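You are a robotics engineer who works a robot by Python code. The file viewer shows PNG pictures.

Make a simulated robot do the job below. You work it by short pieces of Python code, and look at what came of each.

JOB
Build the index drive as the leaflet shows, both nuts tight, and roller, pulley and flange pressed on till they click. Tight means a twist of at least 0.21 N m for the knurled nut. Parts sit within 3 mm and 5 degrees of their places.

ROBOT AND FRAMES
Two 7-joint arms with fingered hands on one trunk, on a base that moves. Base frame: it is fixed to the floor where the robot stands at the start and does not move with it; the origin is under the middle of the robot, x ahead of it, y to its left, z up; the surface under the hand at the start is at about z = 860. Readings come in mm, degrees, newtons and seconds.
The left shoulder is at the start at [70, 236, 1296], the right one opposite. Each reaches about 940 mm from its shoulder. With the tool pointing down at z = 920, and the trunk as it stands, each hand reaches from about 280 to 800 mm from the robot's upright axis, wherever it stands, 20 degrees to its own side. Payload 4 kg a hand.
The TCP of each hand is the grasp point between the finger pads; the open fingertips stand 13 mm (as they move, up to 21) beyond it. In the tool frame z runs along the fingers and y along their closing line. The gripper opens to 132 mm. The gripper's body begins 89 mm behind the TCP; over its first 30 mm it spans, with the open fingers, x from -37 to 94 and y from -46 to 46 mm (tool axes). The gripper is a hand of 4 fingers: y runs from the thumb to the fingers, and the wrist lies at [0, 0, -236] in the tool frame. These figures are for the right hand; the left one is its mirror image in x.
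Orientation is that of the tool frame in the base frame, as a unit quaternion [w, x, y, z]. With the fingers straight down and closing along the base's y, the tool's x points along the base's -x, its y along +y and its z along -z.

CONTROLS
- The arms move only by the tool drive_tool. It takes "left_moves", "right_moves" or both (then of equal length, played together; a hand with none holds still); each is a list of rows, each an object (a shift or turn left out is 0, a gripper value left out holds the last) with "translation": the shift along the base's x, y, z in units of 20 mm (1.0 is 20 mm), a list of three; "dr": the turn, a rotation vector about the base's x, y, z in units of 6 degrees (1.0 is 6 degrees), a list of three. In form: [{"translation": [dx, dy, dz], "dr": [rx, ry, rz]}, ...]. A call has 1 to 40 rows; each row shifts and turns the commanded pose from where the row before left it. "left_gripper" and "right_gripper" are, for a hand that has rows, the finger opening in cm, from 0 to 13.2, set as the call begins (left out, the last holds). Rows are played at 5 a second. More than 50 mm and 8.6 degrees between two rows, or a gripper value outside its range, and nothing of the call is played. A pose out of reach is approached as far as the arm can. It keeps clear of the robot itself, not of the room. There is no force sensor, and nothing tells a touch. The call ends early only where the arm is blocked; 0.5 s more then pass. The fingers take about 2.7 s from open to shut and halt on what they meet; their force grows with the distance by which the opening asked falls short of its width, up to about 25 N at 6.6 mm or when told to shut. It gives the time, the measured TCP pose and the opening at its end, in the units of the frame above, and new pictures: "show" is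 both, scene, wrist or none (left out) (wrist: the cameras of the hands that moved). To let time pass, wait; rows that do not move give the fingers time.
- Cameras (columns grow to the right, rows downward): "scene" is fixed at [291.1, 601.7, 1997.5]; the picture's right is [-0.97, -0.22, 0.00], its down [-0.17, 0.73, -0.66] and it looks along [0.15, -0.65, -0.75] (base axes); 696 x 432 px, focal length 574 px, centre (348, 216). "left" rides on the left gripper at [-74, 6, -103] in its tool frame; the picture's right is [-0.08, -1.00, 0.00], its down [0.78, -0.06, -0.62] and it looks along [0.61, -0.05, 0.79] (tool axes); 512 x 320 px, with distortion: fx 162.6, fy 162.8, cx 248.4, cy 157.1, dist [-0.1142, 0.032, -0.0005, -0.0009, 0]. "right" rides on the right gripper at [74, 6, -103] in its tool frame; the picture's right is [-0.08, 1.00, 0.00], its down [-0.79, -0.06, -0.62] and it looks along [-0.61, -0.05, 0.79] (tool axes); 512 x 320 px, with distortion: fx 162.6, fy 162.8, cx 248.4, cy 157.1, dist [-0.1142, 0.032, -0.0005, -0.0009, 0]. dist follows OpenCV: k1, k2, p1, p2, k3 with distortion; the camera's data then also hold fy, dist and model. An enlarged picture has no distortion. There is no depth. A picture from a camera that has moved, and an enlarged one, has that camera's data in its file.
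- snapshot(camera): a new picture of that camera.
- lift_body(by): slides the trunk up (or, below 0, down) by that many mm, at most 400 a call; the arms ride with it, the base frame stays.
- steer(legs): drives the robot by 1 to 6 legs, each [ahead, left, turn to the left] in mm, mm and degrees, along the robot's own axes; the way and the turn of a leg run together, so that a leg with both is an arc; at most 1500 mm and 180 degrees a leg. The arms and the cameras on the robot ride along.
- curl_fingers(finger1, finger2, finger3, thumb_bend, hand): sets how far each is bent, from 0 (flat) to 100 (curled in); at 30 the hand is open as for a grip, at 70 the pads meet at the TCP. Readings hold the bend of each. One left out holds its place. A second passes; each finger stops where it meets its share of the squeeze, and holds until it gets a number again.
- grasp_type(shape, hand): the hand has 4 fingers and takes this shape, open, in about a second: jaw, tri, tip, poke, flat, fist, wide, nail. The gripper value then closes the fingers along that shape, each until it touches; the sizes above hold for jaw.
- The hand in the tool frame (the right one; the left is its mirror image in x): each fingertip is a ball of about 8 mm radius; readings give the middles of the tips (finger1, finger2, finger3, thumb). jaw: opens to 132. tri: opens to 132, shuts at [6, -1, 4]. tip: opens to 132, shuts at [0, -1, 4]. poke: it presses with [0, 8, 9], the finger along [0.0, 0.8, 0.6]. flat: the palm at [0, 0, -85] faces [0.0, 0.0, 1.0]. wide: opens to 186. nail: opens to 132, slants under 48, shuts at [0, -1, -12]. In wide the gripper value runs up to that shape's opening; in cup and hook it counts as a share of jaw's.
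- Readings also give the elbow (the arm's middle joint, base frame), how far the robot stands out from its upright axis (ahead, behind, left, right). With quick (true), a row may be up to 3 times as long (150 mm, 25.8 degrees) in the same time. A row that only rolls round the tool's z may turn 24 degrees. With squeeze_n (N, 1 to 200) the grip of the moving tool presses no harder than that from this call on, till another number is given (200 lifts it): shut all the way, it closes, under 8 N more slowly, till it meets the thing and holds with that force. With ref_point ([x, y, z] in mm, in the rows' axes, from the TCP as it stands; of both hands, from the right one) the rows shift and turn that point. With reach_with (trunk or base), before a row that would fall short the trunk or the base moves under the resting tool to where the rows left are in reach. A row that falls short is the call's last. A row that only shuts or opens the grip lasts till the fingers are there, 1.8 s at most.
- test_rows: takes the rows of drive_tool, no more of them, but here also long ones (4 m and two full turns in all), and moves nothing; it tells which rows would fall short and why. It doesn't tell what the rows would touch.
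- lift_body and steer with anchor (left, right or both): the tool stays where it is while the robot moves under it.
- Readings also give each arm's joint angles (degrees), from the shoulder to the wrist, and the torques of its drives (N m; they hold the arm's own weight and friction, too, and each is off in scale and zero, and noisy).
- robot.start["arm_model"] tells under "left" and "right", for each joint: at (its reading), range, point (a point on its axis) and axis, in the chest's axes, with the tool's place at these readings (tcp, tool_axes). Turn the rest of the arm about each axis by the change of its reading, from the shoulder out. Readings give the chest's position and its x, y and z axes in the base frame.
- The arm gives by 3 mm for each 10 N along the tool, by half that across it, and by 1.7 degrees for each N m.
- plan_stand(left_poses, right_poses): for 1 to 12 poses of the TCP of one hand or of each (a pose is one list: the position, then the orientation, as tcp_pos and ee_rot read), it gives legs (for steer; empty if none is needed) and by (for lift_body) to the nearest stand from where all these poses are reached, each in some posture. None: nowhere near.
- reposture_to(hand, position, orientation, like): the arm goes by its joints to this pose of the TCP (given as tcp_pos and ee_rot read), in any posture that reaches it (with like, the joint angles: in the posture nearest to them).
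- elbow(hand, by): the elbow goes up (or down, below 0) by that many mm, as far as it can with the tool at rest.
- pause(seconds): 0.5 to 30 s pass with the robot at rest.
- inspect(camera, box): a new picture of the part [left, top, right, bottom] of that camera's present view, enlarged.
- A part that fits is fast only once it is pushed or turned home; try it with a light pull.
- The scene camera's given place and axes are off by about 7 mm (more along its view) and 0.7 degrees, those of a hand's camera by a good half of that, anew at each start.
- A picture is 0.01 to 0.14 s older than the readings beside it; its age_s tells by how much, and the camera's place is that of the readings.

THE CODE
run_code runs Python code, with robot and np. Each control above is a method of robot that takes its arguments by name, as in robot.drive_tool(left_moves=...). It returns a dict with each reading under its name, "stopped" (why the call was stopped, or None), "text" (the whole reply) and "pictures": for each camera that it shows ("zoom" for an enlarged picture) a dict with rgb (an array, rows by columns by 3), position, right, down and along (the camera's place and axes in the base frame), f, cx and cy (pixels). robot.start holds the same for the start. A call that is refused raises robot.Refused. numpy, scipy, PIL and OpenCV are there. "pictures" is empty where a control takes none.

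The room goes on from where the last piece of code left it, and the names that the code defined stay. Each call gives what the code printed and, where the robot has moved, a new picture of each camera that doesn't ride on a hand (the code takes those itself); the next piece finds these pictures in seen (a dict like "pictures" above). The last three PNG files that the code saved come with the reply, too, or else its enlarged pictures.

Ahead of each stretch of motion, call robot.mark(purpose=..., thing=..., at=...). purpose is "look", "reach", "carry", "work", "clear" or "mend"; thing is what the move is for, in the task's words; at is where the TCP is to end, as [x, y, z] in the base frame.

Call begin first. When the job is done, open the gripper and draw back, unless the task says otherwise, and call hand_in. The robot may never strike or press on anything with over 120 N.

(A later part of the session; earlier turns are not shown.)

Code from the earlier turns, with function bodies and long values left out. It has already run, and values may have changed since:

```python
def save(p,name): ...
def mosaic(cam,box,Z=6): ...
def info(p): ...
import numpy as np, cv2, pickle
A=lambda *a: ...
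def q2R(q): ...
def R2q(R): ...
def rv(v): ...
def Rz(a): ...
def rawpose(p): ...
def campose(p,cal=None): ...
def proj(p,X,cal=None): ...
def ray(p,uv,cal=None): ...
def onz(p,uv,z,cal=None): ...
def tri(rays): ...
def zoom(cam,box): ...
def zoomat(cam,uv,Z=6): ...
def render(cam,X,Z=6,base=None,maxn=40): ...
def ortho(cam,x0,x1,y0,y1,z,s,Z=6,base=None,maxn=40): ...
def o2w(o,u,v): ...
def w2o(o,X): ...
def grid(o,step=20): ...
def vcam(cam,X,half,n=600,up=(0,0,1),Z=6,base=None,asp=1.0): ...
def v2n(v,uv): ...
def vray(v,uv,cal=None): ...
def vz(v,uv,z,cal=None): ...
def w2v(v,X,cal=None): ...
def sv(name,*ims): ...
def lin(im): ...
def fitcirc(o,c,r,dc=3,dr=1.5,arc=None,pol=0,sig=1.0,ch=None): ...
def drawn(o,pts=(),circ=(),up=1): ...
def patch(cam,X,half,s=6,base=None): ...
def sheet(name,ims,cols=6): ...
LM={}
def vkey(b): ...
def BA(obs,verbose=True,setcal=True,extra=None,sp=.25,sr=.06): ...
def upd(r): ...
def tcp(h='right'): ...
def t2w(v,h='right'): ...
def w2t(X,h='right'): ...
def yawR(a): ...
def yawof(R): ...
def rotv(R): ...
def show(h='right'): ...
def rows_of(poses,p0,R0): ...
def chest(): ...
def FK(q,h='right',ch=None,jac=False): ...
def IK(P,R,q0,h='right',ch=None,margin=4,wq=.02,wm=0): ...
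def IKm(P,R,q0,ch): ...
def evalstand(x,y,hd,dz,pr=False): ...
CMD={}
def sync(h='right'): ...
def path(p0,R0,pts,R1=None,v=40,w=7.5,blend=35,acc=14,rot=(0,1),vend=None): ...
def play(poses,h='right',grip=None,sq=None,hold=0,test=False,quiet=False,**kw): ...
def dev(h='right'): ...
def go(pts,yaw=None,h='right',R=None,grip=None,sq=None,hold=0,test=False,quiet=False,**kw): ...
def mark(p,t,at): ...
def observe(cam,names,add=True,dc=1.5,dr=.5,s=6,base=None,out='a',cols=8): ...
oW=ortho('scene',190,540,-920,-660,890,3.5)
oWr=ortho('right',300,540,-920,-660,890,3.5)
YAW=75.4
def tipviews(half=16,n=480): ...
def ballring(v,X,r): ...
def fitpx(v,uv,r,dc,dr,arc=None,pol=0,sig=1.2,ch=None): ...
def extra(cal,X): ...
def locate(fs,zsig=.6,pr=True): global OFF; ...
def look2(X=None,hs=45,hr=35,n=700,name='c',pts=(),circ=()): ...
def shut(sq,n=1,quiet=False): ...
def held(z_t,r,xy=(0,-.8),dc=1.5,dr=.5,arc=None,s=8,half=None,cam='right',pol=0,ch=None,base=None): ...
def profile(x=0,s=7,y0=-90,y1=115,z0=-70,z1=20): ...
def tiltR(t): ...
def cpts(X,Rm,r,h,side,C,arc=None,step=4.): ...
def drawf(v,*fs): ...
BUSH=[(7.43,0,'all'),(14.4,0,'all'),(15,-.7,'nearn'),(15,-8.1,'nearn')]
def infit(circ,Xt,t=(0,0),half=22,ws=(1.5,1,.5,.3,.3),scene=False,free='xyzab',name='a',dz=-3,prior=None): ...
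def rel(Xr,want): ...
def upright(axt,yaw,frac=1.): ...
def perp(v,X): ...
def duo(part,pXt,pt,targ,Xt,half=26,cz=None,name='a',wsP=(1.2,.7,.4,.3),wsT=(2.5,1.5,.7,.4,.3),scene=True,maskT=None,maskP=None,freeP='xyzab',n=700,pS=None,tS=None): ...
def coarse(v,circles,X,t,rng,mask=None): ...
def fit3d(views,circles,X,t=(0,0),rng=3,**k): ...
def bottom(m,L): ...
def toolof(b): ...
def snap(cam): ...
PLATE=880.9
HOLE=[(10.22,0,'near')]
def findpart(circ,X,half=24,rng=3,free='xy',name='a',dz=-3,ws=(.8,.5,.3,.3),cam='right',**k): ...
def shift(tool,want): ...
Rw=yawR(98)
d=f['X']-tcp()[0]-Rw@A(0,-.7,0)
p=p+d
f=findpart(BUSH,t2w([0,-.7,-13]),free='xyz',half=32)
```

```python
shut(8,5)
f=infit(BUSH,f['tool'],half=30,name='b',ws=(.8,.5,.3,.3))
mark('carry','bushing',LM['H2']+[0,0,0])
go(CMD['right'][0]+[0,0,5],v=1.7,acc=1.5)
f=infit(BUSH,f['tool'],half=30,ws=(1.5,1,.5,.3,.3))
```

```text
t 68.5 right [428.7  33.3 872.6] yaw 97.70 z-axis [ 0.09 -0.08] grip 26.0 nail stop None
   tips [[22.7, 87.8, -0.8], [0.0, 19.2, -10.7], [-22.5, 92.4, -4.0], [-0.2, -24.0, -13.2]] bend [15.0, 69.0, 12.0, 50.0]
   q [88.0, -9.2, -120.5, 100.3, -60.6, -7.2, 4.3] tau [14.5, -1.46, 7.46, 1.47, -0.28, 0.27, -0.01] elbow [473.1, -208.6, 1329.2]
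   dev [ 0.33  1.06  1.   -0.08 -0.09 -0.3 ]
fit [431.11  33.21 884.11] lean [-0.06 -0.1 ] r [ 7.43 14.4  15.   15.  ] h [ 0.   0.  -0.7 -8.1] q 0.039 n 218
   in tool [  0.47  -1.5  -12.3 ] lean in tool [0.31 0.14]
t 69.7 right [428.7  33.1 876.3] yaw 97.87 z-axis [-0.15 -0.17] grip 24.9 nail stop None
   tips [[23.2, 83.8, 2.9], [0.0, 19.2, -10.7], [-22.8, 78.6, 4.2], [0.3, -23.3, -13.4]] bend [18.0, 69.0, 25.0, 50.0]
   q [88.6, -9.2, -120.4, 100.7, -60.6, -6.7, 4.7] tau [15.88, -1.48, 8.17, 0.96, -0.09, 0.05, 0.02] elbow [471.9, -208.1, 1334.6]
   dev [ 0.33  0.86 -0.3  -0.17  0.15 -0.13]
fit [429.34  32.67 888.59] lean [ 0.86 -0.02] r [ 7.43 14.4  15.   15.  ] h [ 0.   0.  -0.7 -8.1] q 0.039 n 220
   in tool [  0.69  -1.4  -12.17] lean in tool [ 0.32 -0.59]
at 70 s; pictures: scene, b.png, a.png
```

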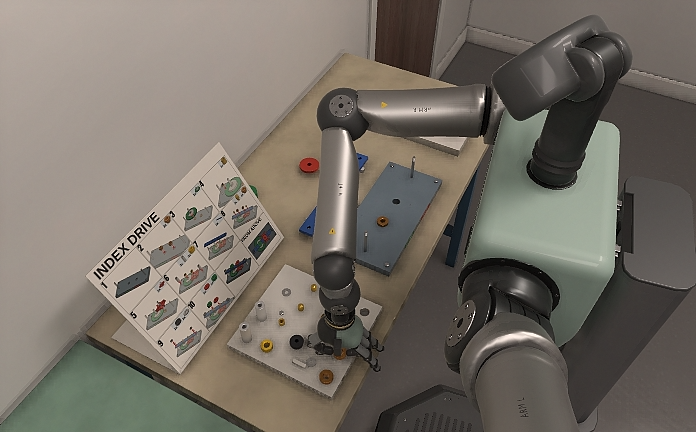

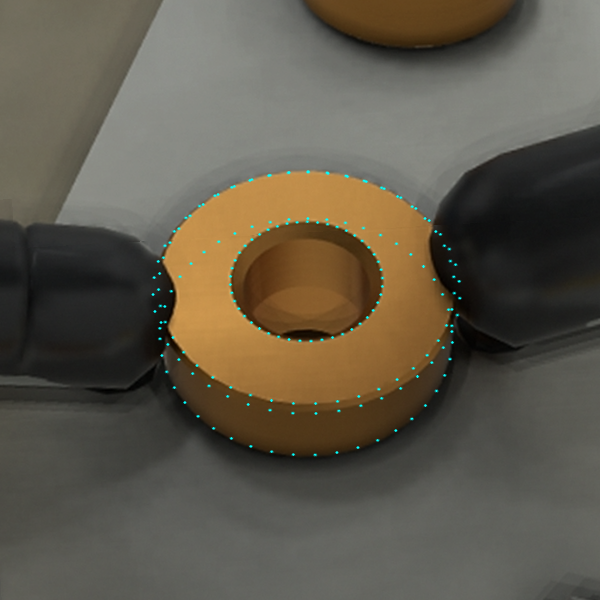

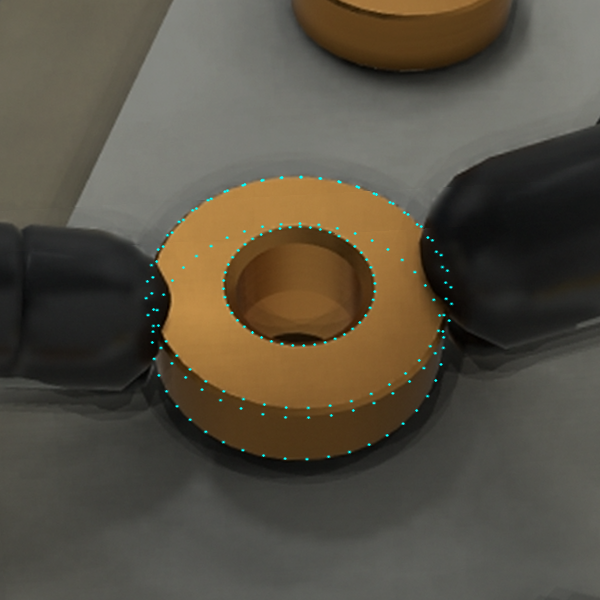

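```python
p=CMD['right'][0].copy()
go(p+[0,0,14],v=4,acc=2,quiet=True)
r=upd(robot.curl_fingers(finger1=0,finger3=0,hand='right')); show()
f=infit(BUSH,f['tool'],half=30,ws=(1.5,1,.5,.3,.3),name='b')
if abs(f['tool'][2]+12)<1.5 and np.abs(np.degrees(f['axt'][:2])).max()<4:
    Rp=upright(f['axt'],YAW); H=LM['H2']; g=A(H[0],H[1],PLATE+17+7)-Rp@f['tool']
    p=CMD['right'][0]; pts=[[p[0],p[1]-5,992],[g[0],g[1],992],g]
    go(pts,R=Rp,blend=45,v=34,acc=9,rot=(.1,.8))
    m=duo(BUSH,f['tool'],f['axt'],HOLE,LM['H2'],wsP=(.8,.5,.4,.3),wsT=(.7,.4,.3)); print(bottom(m,14))
```

```text
t 72.5 right [428.   32.  890.6] yaw 97.87 z-axis [-0.15 -0.17] grip 99.3 fingers stop None
   tips [[22.9, 88.0, 0.3], [0.0, 19.2, -10.7], [-23.4, 86.7, 0.0], [0.3, -23.3, -13.4]] bend [16.0, 69.0, 16.0, 50.0]
   q [90.1, -8.6, -118.8, 102.4, -61.8, -5.8, 5.7] tau [15.19, -1.26, 8.12, 1.19, -0.02, -0.01, -0.02] elbow [478.1, -211.2, 1343.2]
fit [430.79  32.92 902.91] lean [ 0.88 -0.14] r [ 7.43 14.4  15.   15.  ] h [ 0.   0.  -0.7 -8.1] q 0.021 n 223
   in tool [  0.54  -1.42 -11.89] lean in tool [ 0.54 -0.78]
t 77.4 right [ 384.9 -433.8  893. ] yaw 75.37 z-axis [ 0.47 -0.8 ] grip 99.8 fingers stop None
   tips [[23.1, 88.1, -1.4], [0.0, 19.2, -10.7], [-22.8, 90.0, -2.7], [0.3, -23.3, -13.4]] bend [15.0, 70.0, 13.0, 50.0]
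   q [90.9, 77.1, -123.5, 122.4, -61.6, -17.6, -40.3] tau [9.19, -0.9, 6.55, 2.66, 0.0, -0.13, 0.01] elbow [197.8, -598.2, 1340.5]
   dev [ 0.59 -1.05  0.01 -0.08  0.14 -0.03]
 hand part  fit [ 386.77 -432.74  904.8 ] lean [ 1.3  -0.43] r [ 7.43 14.4  15.   15.  ] h [ 0.   0.  -0.7 -8.1] q 0.040 n 221
 hand targetfit [ 385.85 -432.23  879.97] lean [0. 0.] r [10.22] h [0.] q 0.022 n 36
 scene targ fit [ 385.38 -433.53  879.95] lean [0. 0.] r [10.22] h [0.] q 0.052 n 37
 scene part fit [ 386.35 -434.72  904.78] lean [ 1.3  -0.43] r [ 7.43 14.4  15.   15.  ] h [ 0.   0.  -0.7 -8.1] q 0.084 n 201
 D hand [ 0.92 -0.51 24.83] scene [ 0.97 -1.19 24.83] both [ 0.86 -0.79 25.23] lean [ 1.3  -0.43] tool [  0.71  -1.87 -11.76] true-cmd [ 0.49 -0.25  0.  ]
[ 0.55 -0.68 11.23]
at 77 s; pictures: scene, b.png, a.png
```

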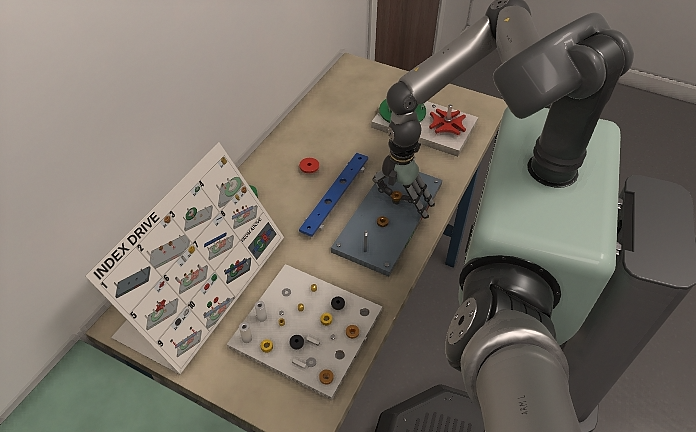

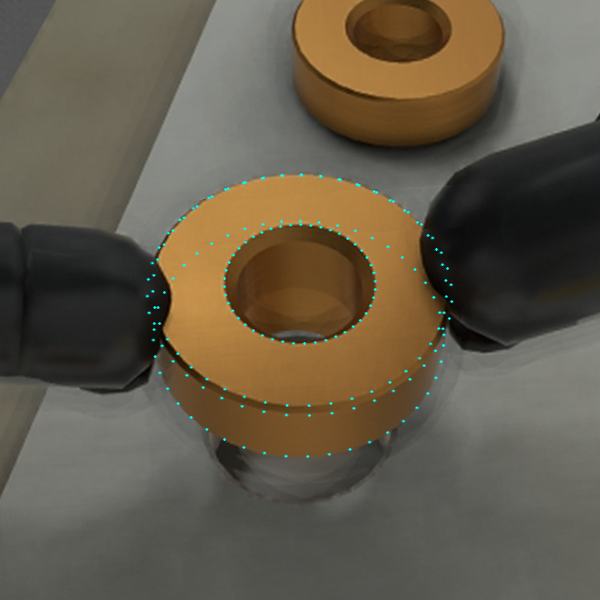

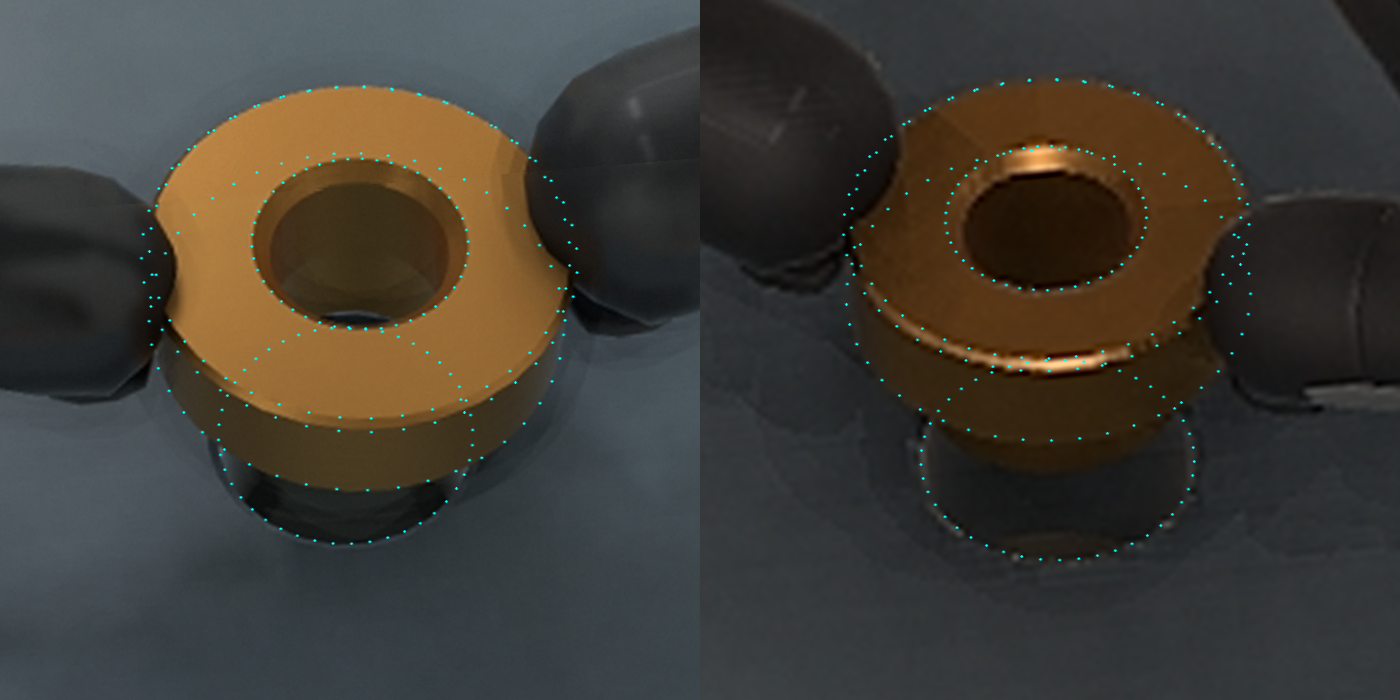

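```python
d=bottom(m,14); p=CMD['right'][0]+[-d[0],-d[1],0]; mark('carry','bushing',p+[0,0,-14])
go([p+[0,0,-5],p+[0,0,-13.7]],v=3,acc=3,blend=2)
f=infit(BUSH,m['tool'],half=30,ws=(1,.8,.5,.3),name='b')
if f['X'][2]<PLATE+13.5:
    mark('clear','bushing',CMD['right'][0]); play([CMD['right']],grip=40,sq=200,hold=1)
    f=infit(BUSH,m['tool']+[0,0,1.5],half=30,scene=True,ws=(1,.8,.5,.3))
    g=fit3d([f['v'][1]],BUSH,A(LM['H2'][0],LM['H2'][1],889.9),free='xyab',ws=(.8,.5,.3))
```

```text
t 79.0 right [ 385.2 -432.4  880.6] yaw 75.37 z-axis [ 0.63 -0.82] grip 99.9 fingers stop None
   tips [[23.1, 88.1, -1.4], [0.0, 19.2, -10.7], [-22.8, 90.0, -2.7], [0.3, -23.3, -13.4]] bend [15.0, 70.0, 13.0, 50.0]
   q [89.0, 76.3, -124.0, 121.0, -59.0, -18.5, -41.4] tau [8.25, -1.58, 6.56, 2.28, 0.01, -0.18, -0.02] elbow [203.7, -594.9, 1338.4]
   dev [ 1.44 -0.33  1.31 -0.1  -0.02 -0.03]
fit [ 385.98 -434.31  892.22] lean [ 0.9  -1.89] r [ 7.43 14.4  15.   15.  ] h [ 0.   0.  -0.7 -8.1] q 0.044 n 218
   in tool [  0.82  -1.86 -12.01] lean in tool [ 2.14 -2.01]
t 80.5 right [ 385.2 -432.3  880.8] yaw 75.46 z-axis [ 0.63 -0.82] grip 39.0 nail stop None
   tips [[23.1, 101.3, -11.5], [-0.3, 27.1, -10.8], [-23.2, 100.9, -11.5], [0.3, -29.2, -12.2]] bend [2.0, 63.0, 2.0, 43.0]
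   q [89.0, 76.3, -124.0, 121.1, -59.0, -18.5, -41.4] tau [8.94, -0.82, 6.73, 2.42, -0.09, 0.05, 0.02] elbow [203.7, -594.9, 1338.4]
   dev [ 1.44 -0.23  1.51 -0.1  -0.02  0.06]
fit [ 385.86 -433.76  889.63] lean [-0.11 -0.08] r [ 7.43 14.4  15.   15.  ] h [ 0.   0.  -0.7 -8.1] q 0.031 n 230
   in tool [ 0.32 -1.49 -9.32] lean in tool [ 0.64 -0.59]
fit [ 385.51 -433.78  889.9 ] lean [-0.25  0.06] r [ 7.43 14.4  15.   15.  ] h [ 0.   0.  -0.7 -8.1] q 0.074 n 210
at 81 s; pictures: scene, b.png, a.png
```

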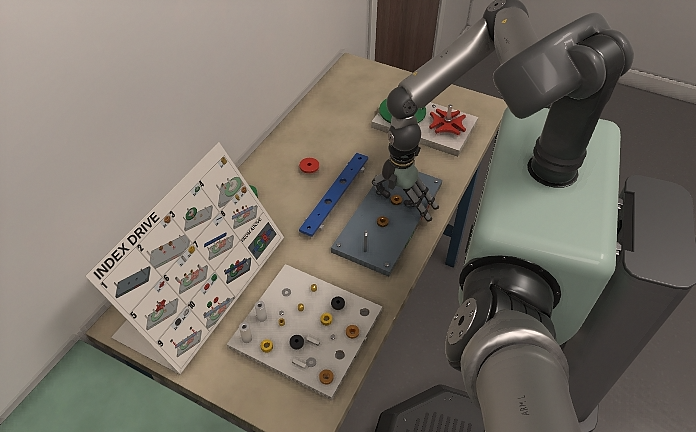

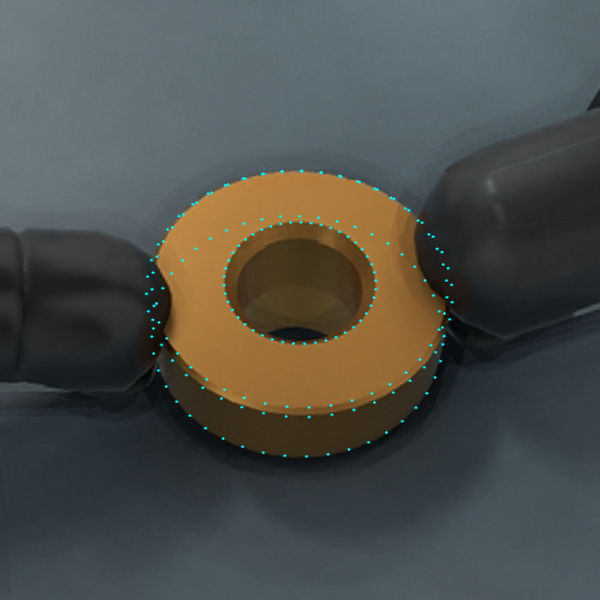

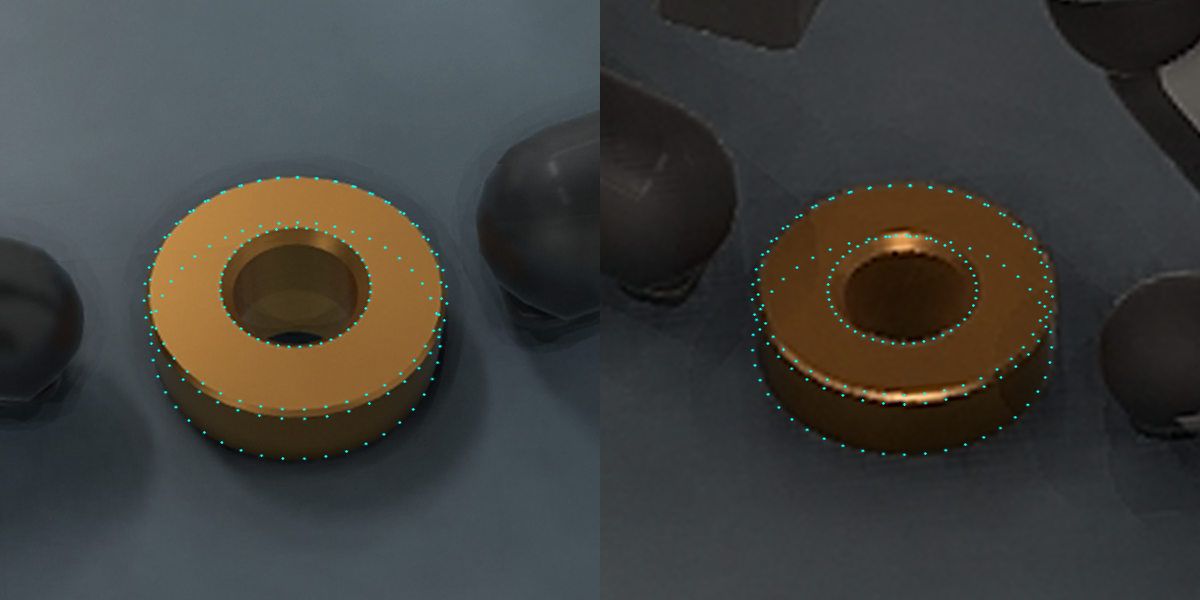

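```python
for o in (oW,oWr): o['fits']=[]
def two(uvs,uvr,rs,rr,arcS=None,arcR=None,dr=1.5):
    fa=fitcirc(oW,o2w(oW,*uvs),rs,dc=1.5,dr=dr,arc=arcS); fb=fitcirc(oWr,o2w(oWr,*uvr),rr,dc=1.5,dr=dr,arc=arcR)
    X,e=tri([vray(oW,fa['uv']),vray(oWr,fb['uv'])]); print(X,np.round(e,2),'r',fa['k']*(campose(oW['base'])[0][2]-X[2]),fb['k']*(campose(oWr['base'])[0][2]-X[2]),fa['q'],fb['q']); return X
LM['Gtop']=two((853,357),(703,366),4.6,5.3,(180,360),(180,360),.6)
LM['Gpin']=two((642,590),(609,602),3,3.2,(180,360),(180,360),.5)
LM['Gdisc']=two((531,390),(521,396),71.7,72.3,(190,350),(190,350),1)
LM['Glock']=two((588,384),(551,391),43.3,44.5,(-60,130),(-60,130),1)
LM['Ghub']=two((628,380),(571,388),11.5,12,(-20,200),(-20,200),1)
sv('a',drawn(oW)[:700],drawn(oWr)[:700])
```

```text
[ 426.43 -800.51  964.75] [0.15 0.15] r 4.544398123410197 5.804280291203014 0.029867659547847886 0.026541009358317984
[ 368.83 -818.01  908.39] [0.22 0.22] r 3.8155078485137564 3.633180924818933 0.031201944232029582 0.03653991297680977
[ 426.73 -801.8   896.71] [0.28 0.28] r 71.40729543985593 71.38527133191016 0.056659673055589464 0.03845896023655574
[ 426.49 -802.17  908.27] [0.05 0.05] r 43.30806693269498 42.89030946071287 0.06315241019989669 0.03241217271987905
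[ 426.81 -802.4   916.14] [0.07 0.07] r 11.98712835746692 11.919977665855983 0.061233760503290977 0.05472921177426266
at 81 s; pictures: a.png
```

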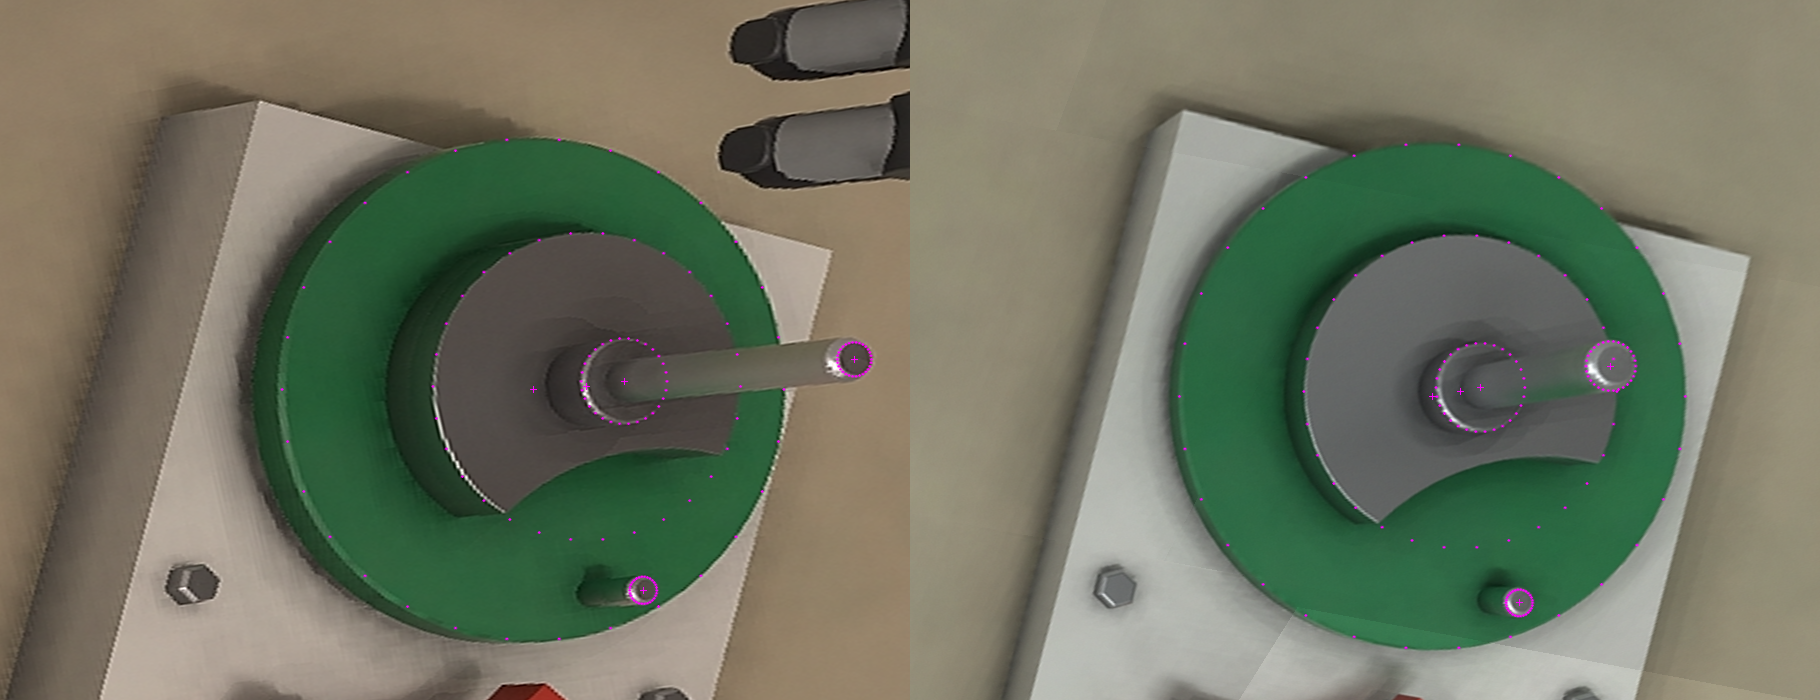

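```python
G=A(426.6,-802,966); Rw=yawR(105); g=G+[0,0,7]-Rw@A(0,-1,0)
p=CMD['right'][0]; pts=[[p[0],p[1],990],[g[0],g[1]+25,1000],g]
ps=path(*CMD['right'],pts,Rw,blend=[45,20],v=40,acc=11,rot=(.25,.9))
r=play(ps,test=True)
if 'every row' in r['text']:
    mark('reach','crank wheel',g+[0,0,-40]); play(ps,grip=30)
    CRANK=[(71.4,0,'all'),(43.1,11.7,'all'),(11.8,19.5,'all')]
    b=snap('right'); o=ortho('right',345,510,-885,-720,896.5,5,base=b); sv('a',o)
    sv('b',vcam('right',G+[0,0,-10],35,600,base=b),vcam('scene',G+[0,0,-10],45,600))
```

```text
16 every row is in reach
right fingertips at the last pose, as now bent (base frame): [[335.0, -851.0, 984.0], [400.0, -810.0, 984.0], [323.0, -807.0, 984.0], [455.0, -795.0, 986.0]]
t 84.6 right [ 426.8 -801.8  972.9] yaw 104.95 z-axis [-0.09  0.07] grip 29.3 nail stop None
   tips [[22.4, 103.4, -12.0], [0.0, 23.0, -11.0], [-22.7, 103.1, -13.6], [-0.8, -23.9, -12.1]] bend [1.0, 66.0, 1.0, 50.0]
   q [90.5, 68.6, -115.9, 37.6, -73.9, 20.2, -139.0] tau [13.22, -0.59, 4.53, -2.37, -0.11, -0.15, 0.07] elbow [251.4, -582.0, 1344.7]
   dev [ 1.17  0.46 -0.1   0.07  0.09 -0.05]
at 85 s; pictures: scene, a.png, b.png
```

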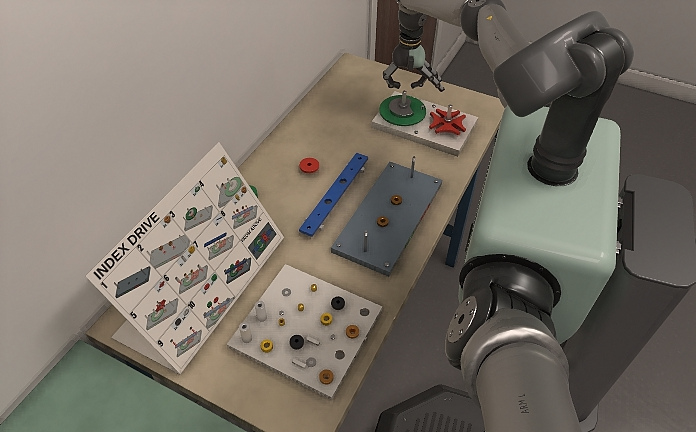

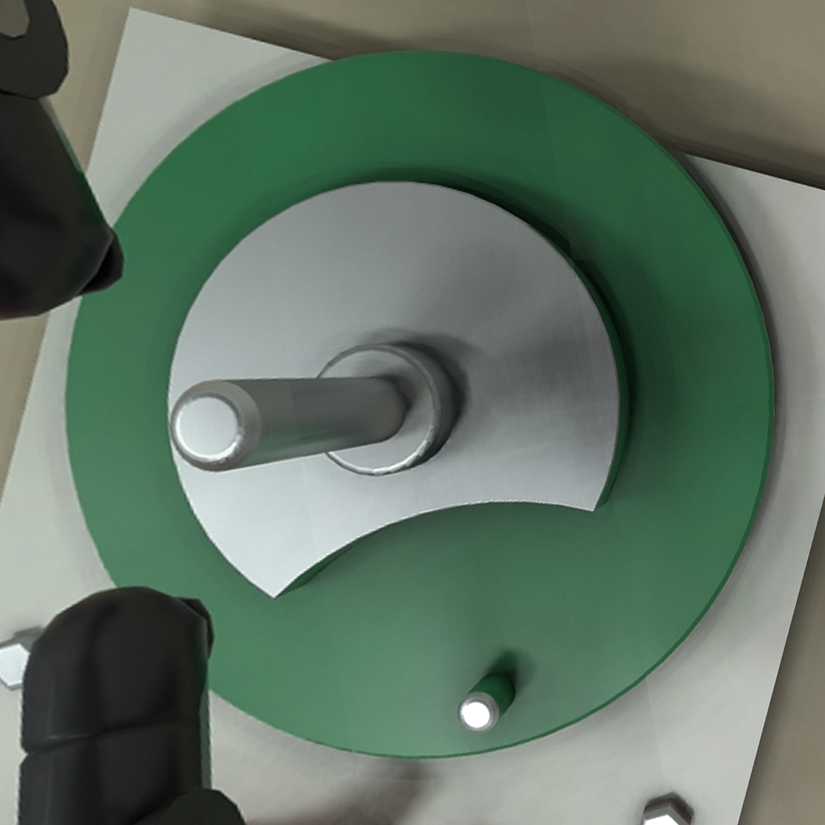

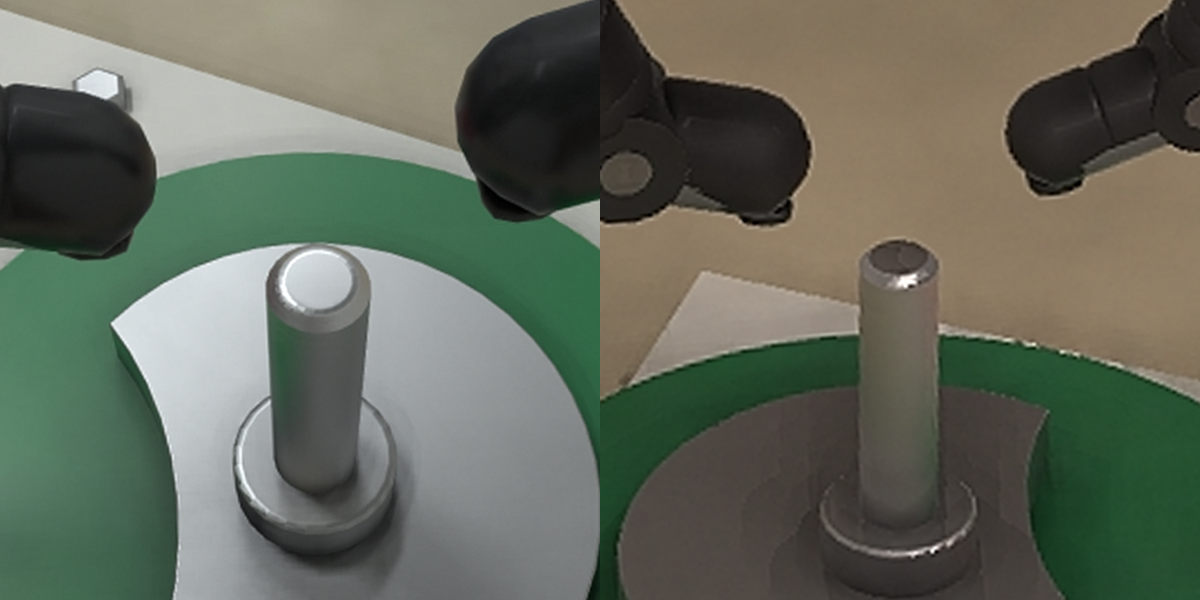

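```python
oS=ortho('scene',345,510,-900,-720,896.5,4)
CR=[(71.3,0,'all'),(43.1,11.7,'all')]
fh=fit3d([o],CR,A(426.6,-802,896.5),free='xy',rfree=[0,1],hfree=[1],ws=(1.2,.8,.5,.4))
fs_=fit3d([oS],CR,A(426.6,-802,896.5),free='xy',rfree=[0,1],hfree=[1],ws=(1.2,.8,.5,.4))
vt=vcam('right',G+[0,0,-5],14,500,base=b); vts=vcam('scene',G+[0,0,-5],14,500)
TOP=[(4.3,0,'all'),(6,-1.8,'near')]
ft=fit3d([vt],TOP,G,free='xy',rfree=[0,1],hfree=[1],ws=(.6,.4,.3)); gt=fit3d([vts],TOP,G,free='xy',rfree=[0],ws=(.6,.4,.3))
print(tri([vray(vt,w2v(vt,ft['X'])),vray(vts,w2v(vts,gt['X']))]),tri([vray(o,w2v(o,fh['X'])),vray(oS,w2v(oS,fs_['X']))]))
print(tcp()[0],CMD['right'][0],w2t(ft['X']),w2t(fh['X']))
sv('a',drawf(o,fh),drawf(oS,fs_)); sv('b',drawf(vt,ft),drawf(vts,gt))
```

```text
fit [ 429.06 -803.97  896.5 ] lean [0. 0.] r [70.82 42.19] h [ 0.   12.17] q 0.063 n 156
fit [ 426.7  -801.34  896.5 ] lean [0. 0.] r [71.72 42.95] h [ 0.   12.27] q 0.108 n 151
fit [ 428.53 -804.84  966.  ] lean [0. 0.] r [4.35 6.6 ] h [ 0.   -1.11] q 0.070 n 100
fit [ 426.6  -799.13  966.  ] lean [0. 0.] r [4.26 6.  ] h [ 0.  -1.8] q 0.071 n 117
(array([ 427.66, -803.04,  963.07]), [0.6829589758290433, 0.6829589758291454]) (array([ 427.95, -803.4 ,  894.81]), [1.0473079119011406, 1.0473079119011481])
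[ 427.34 -801.78  973.38] [ 425.63 -802.26  973.  ] [ 3.26 -0.36  7.38] [ 2.53 -1.07 76.88]
at 85 s; pictures: a.png, b.png
```

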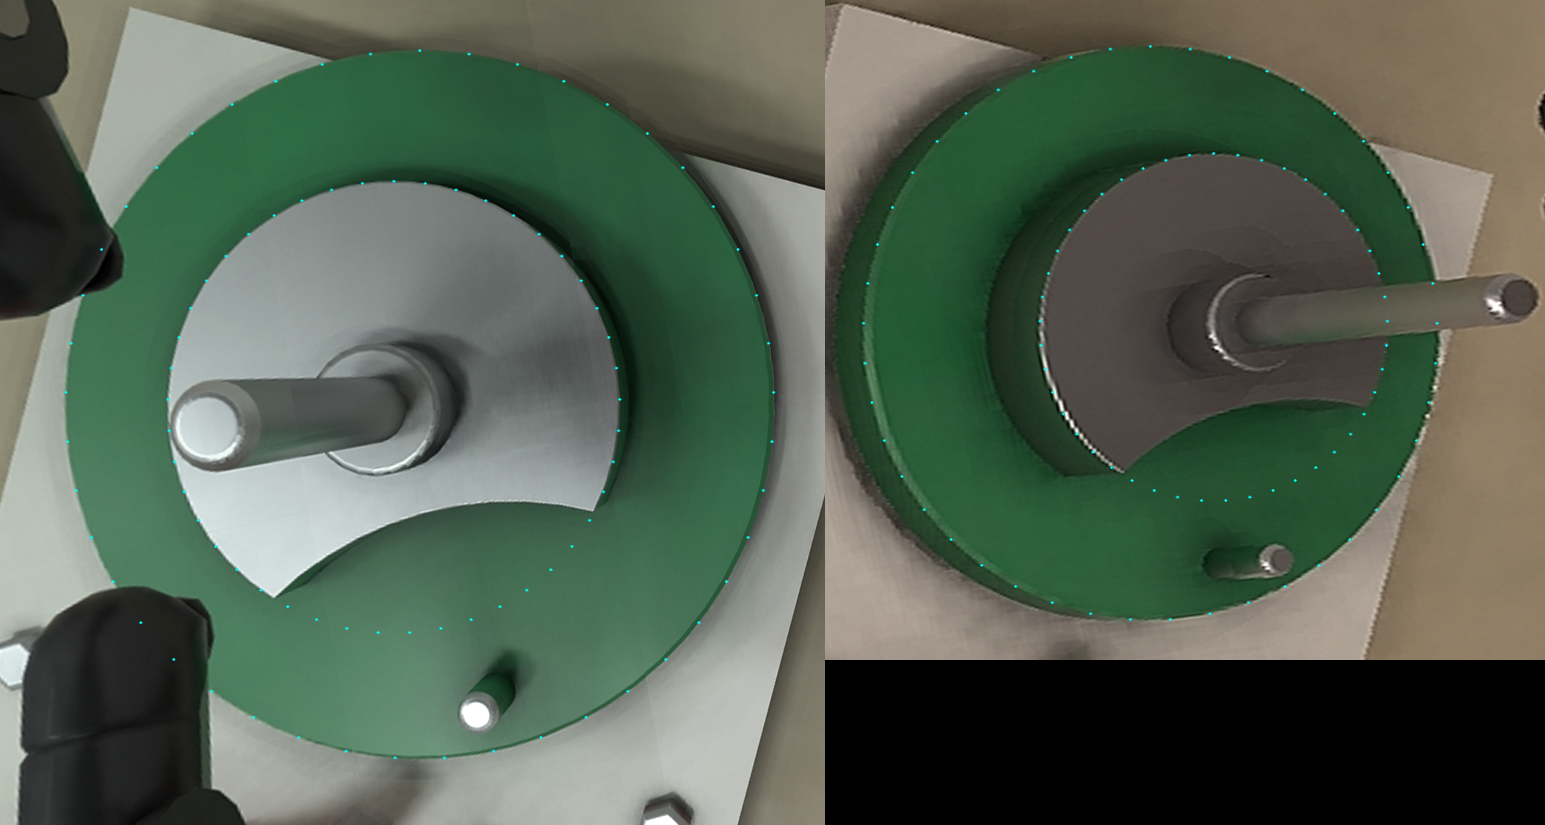

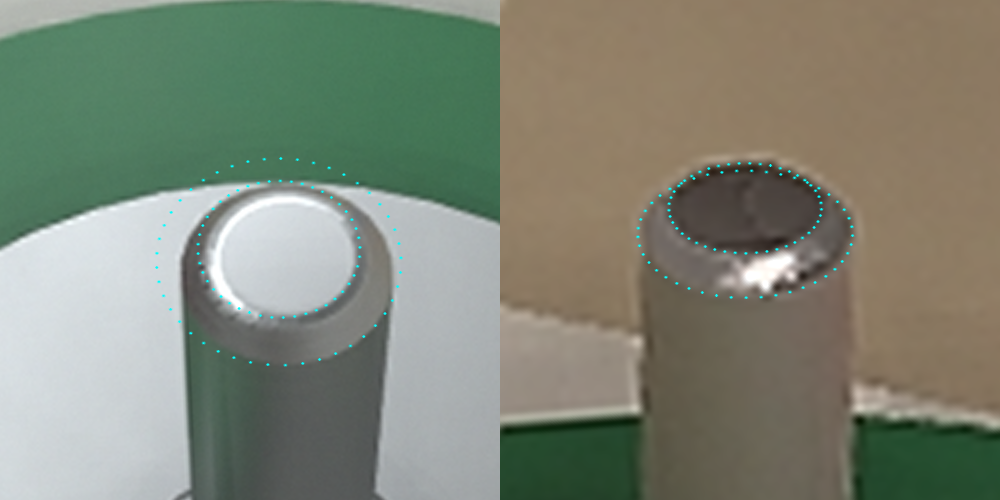

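```python
p=CMD['right'][0]+shift((1.4,-.7),(0,-.8)); mark('reach','crank wheel',p+[0,0,-42])
go([p+[0,0,-14],p+[0,0,-42]],v=12,acc=7,blend=5)
shut(20,5)
CR=[(71.6,0,'all'),(42.9,12.2,'all')]
def wheelfit(circ,Xt,t=(0,0),half=80,name='a',s=5,ws=(1.5,1,.6,.4,.4),mask=None,free='xyzab'):
    b=snap('right'); X=t2w(Xt); o=patch('right',X,half,s,b); f=fit3d([o],circ,X,t,ws=ws,mask=mask,free=free,rng=4); f['tool']=w2t(f['X']); f['axt']=f['ax']@tcp()[1]; f['o']=o
    print('   in tool',f['tool'],'lean in tool',np.degrees(f['axt'][:2])); sv(name,drawf(o,f)); return f
f0=wheelfit(CR,[0,-.8,37],name='b')
mark('carry','crank wheel',LM['H1']+[0,0,52])
go(CMD['right'][0]+[0,0,36],v=5,acc=2)
f=wheelfit(CR,f0['tool'])
```

```text
t 86.2 right [ 426.8 -804.4  930.5] yaw 104.95 z-axis [-0.09  0.07] grip 29.3 nail stop None
   tips [[22.4, 103.4, -12.0], [0.0, 23.0, -11.0], [-22.7, 103.1, -13.6], [-0.8, -23.9, -12.1]] bend [1.0, 66.0, 1.0, 50.0]
   q [82.1, 65.2, -116.0, 32.8, -67.5, 25.5, -137.4] tau [13.17, 2.33, 4.13, -3.01, 0.03, -0.15, 0.01] elbow [263.4, -574.1, 1325.5]
   dev [ 0.9  -0.76 -0.5   0.07  0.09 -0.05]
t 88.9 right [ 426.6 -804.5  930.4] yaw 104.95 z-axis [-0.09  0.07] grip 6.2 nail stop None
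   tips [[23.4, 80.2, 3.3], [-0.6, 9.3, -11.3], [-23.8, 79.8, 3.2], [-0.1, -15.1, -12.8]] bend [24.0, 74.0, 24.0, 90.0]
   q [82.1, 65.1, -116.1, 32.7, -67.6, 25.4, -137.4] tau [13.23, 1.26, 3.77, -3.04, 0.03, 0.13, -0.07] elbow [266.1, -573.2, 1321.5]
   dev [ 0.7  -0.86 -0.6   0.07  0.09 -0.05]
fit [ 429.69 -802.33  894.51] lean [-0.49 -0.09] r [71.6 42.9] h [ 0.  12.2] q 0.080 n 139
   in tool [-0.39 -2.42 36.13] lean in tool [-0.08  0.62]
t 91.9 right [ 426.1 -803.4  965.9] yaw 104.95 z-axis [-0.02  0.16] grip 4.9 nail stop None
   tips [[23.5, 77.5, 4.4], [-0.6, 9.3, -11.3], [-23.3, 78.4, 4.1], [-0.2, -14.2, -13.5]] bend [27.0, 74.0, 26.0, 90.0]
   q [89.2, 68.3, -115.6, 37.0, -73.1, 20.6, -139.0] tau [14.65, -0.74, 5.65, -2.86, -0.04, -0.28, 0.01] elbow [249.2, -581.2, 1342.5]
   dev [ 0.2   0.24 -1.1   0.16  0.02 -0.05]
fit [ 429.61 -802.52  929.42] lean [-2.27 -0.62] r [71.6 42.9] h [ 0.  12.2] q 0.060 n 132
   in tool [-0.58 -3.7  36.98] lean in tool [-0.15  2.51]
at 92 s; pictures: scene, b.png, a.png
```

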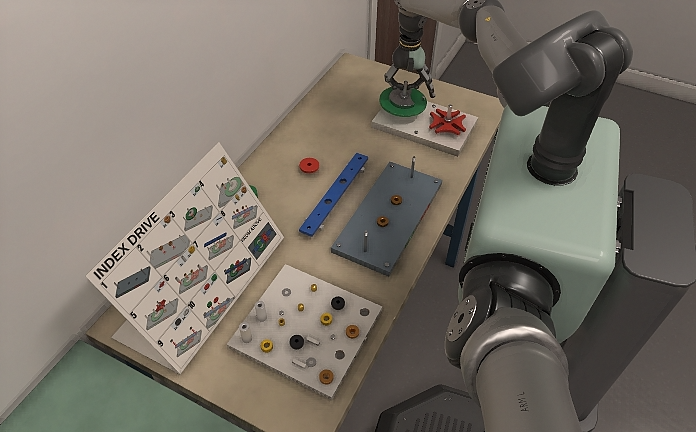

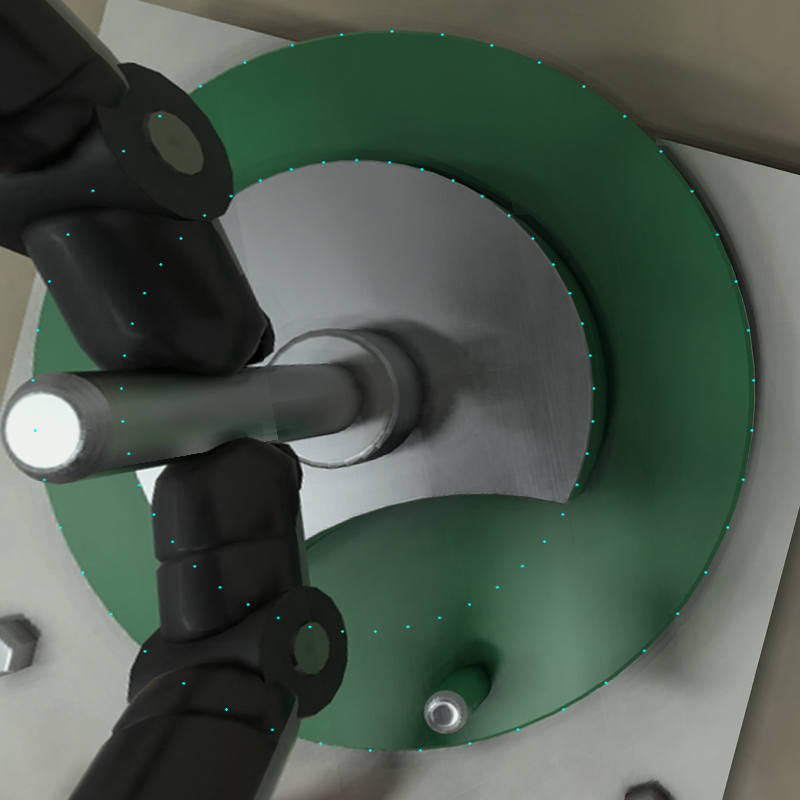

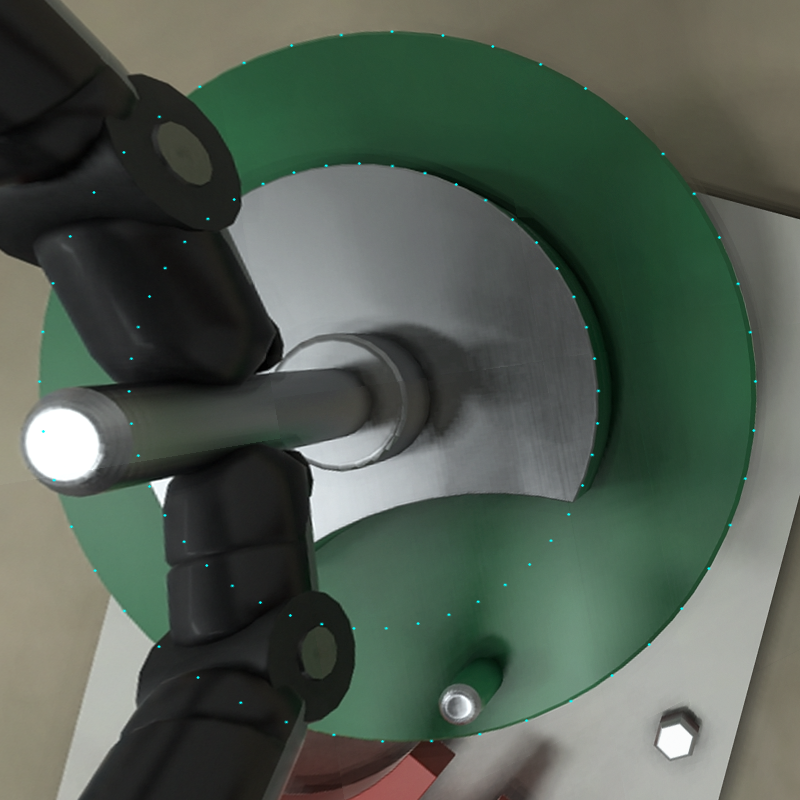

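```python
o=f['o']; fp=fitpx(o,(459,705),17,4,4); pin=vz(o,fp['uv'],f['X'][2]+11.5-60*np.radians(2.3)); dv=pin-f['X']-f['ax']*12
ang=np.degrees(np.arctan2(dv[1],dv[0])); print(pin,ang,np.hypot(*dv[:2]))
AX=np.degrees(np.arctan2(*(LM['T1']-LM['T2'])[[1,0]])); print(AX)
yawP=105+((AX-ang+180)%360-180); print(yawP)
Rp=upright(f['axt'],yawP); H=LM['H1']; g=A(H[0],H[1],929)-Rp@f['tool']
p=CMD['right'][0]; pts=[[p[0],p[1],1008],[g[0],g[1],1008],g]
ps=path(*CMD['right'],pts,Rp,blend=[30,30],v=28,acc=6,rot=(.08,.85),w=6.5)
r=play(ps,test=True)
if 'every row' in r['text']:
    play(ps); f=wheelfit(CR,f['tool'])
    b=snap('right'); sv('b',cv2.resize(b['rgb'],None,fx=2,fy=2)); oS=patch('scene',f['X'],100,4); sv('c',oS)
```

```text
[ 371.49 -818.82  938.52] -164.33150837391412 59.87061067488835
75.20531368095902
-15.463177945126859
29 every row is in reach
right fingertips at the last pose, as now bent (base frame): [[406.0, -269.0, 965.0], [410.0, -342.0, 977.0], [450.0, -281.0, 965.0], [403.0, -364.0, 978.0]]
t 98.8 right [ 408.2 -350.8  965.6] yaw -15.28 z-axis [0.9  2.42] grip 4.2 nail stop None
   tips [[23.5, 77.5, 4.4], [-0.6, 9.3, -11.3], [-22.6, 78.5, 2.6], [0.4, -15.4, -12.2]] bend [27.0, 74.0, 26.0, 57.0]
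   q [93.2, 69.8, -111.3, 132.4, -73.1, -10.8, 69.8] tau [12.93, -1.45, 8.8, 2.53, 0.06, -0.07, -0.03] elbow [242.5, -584.8, 1356.6]
   dev [ 1.25 -1.59 -0.5   0.04 -0.09  0.17]
fit [ 407.6  -354.17  928.72] lean [ 0.45 -0.12] r [71.6 42.9] h [ 0.  12.2] q 0.089 n 98
   in tool [-0.32 -4.63 36.76] lean in tool [-0.62  2.43]
at 99 s; pictures: scene, a.png, b.png, c.png
```

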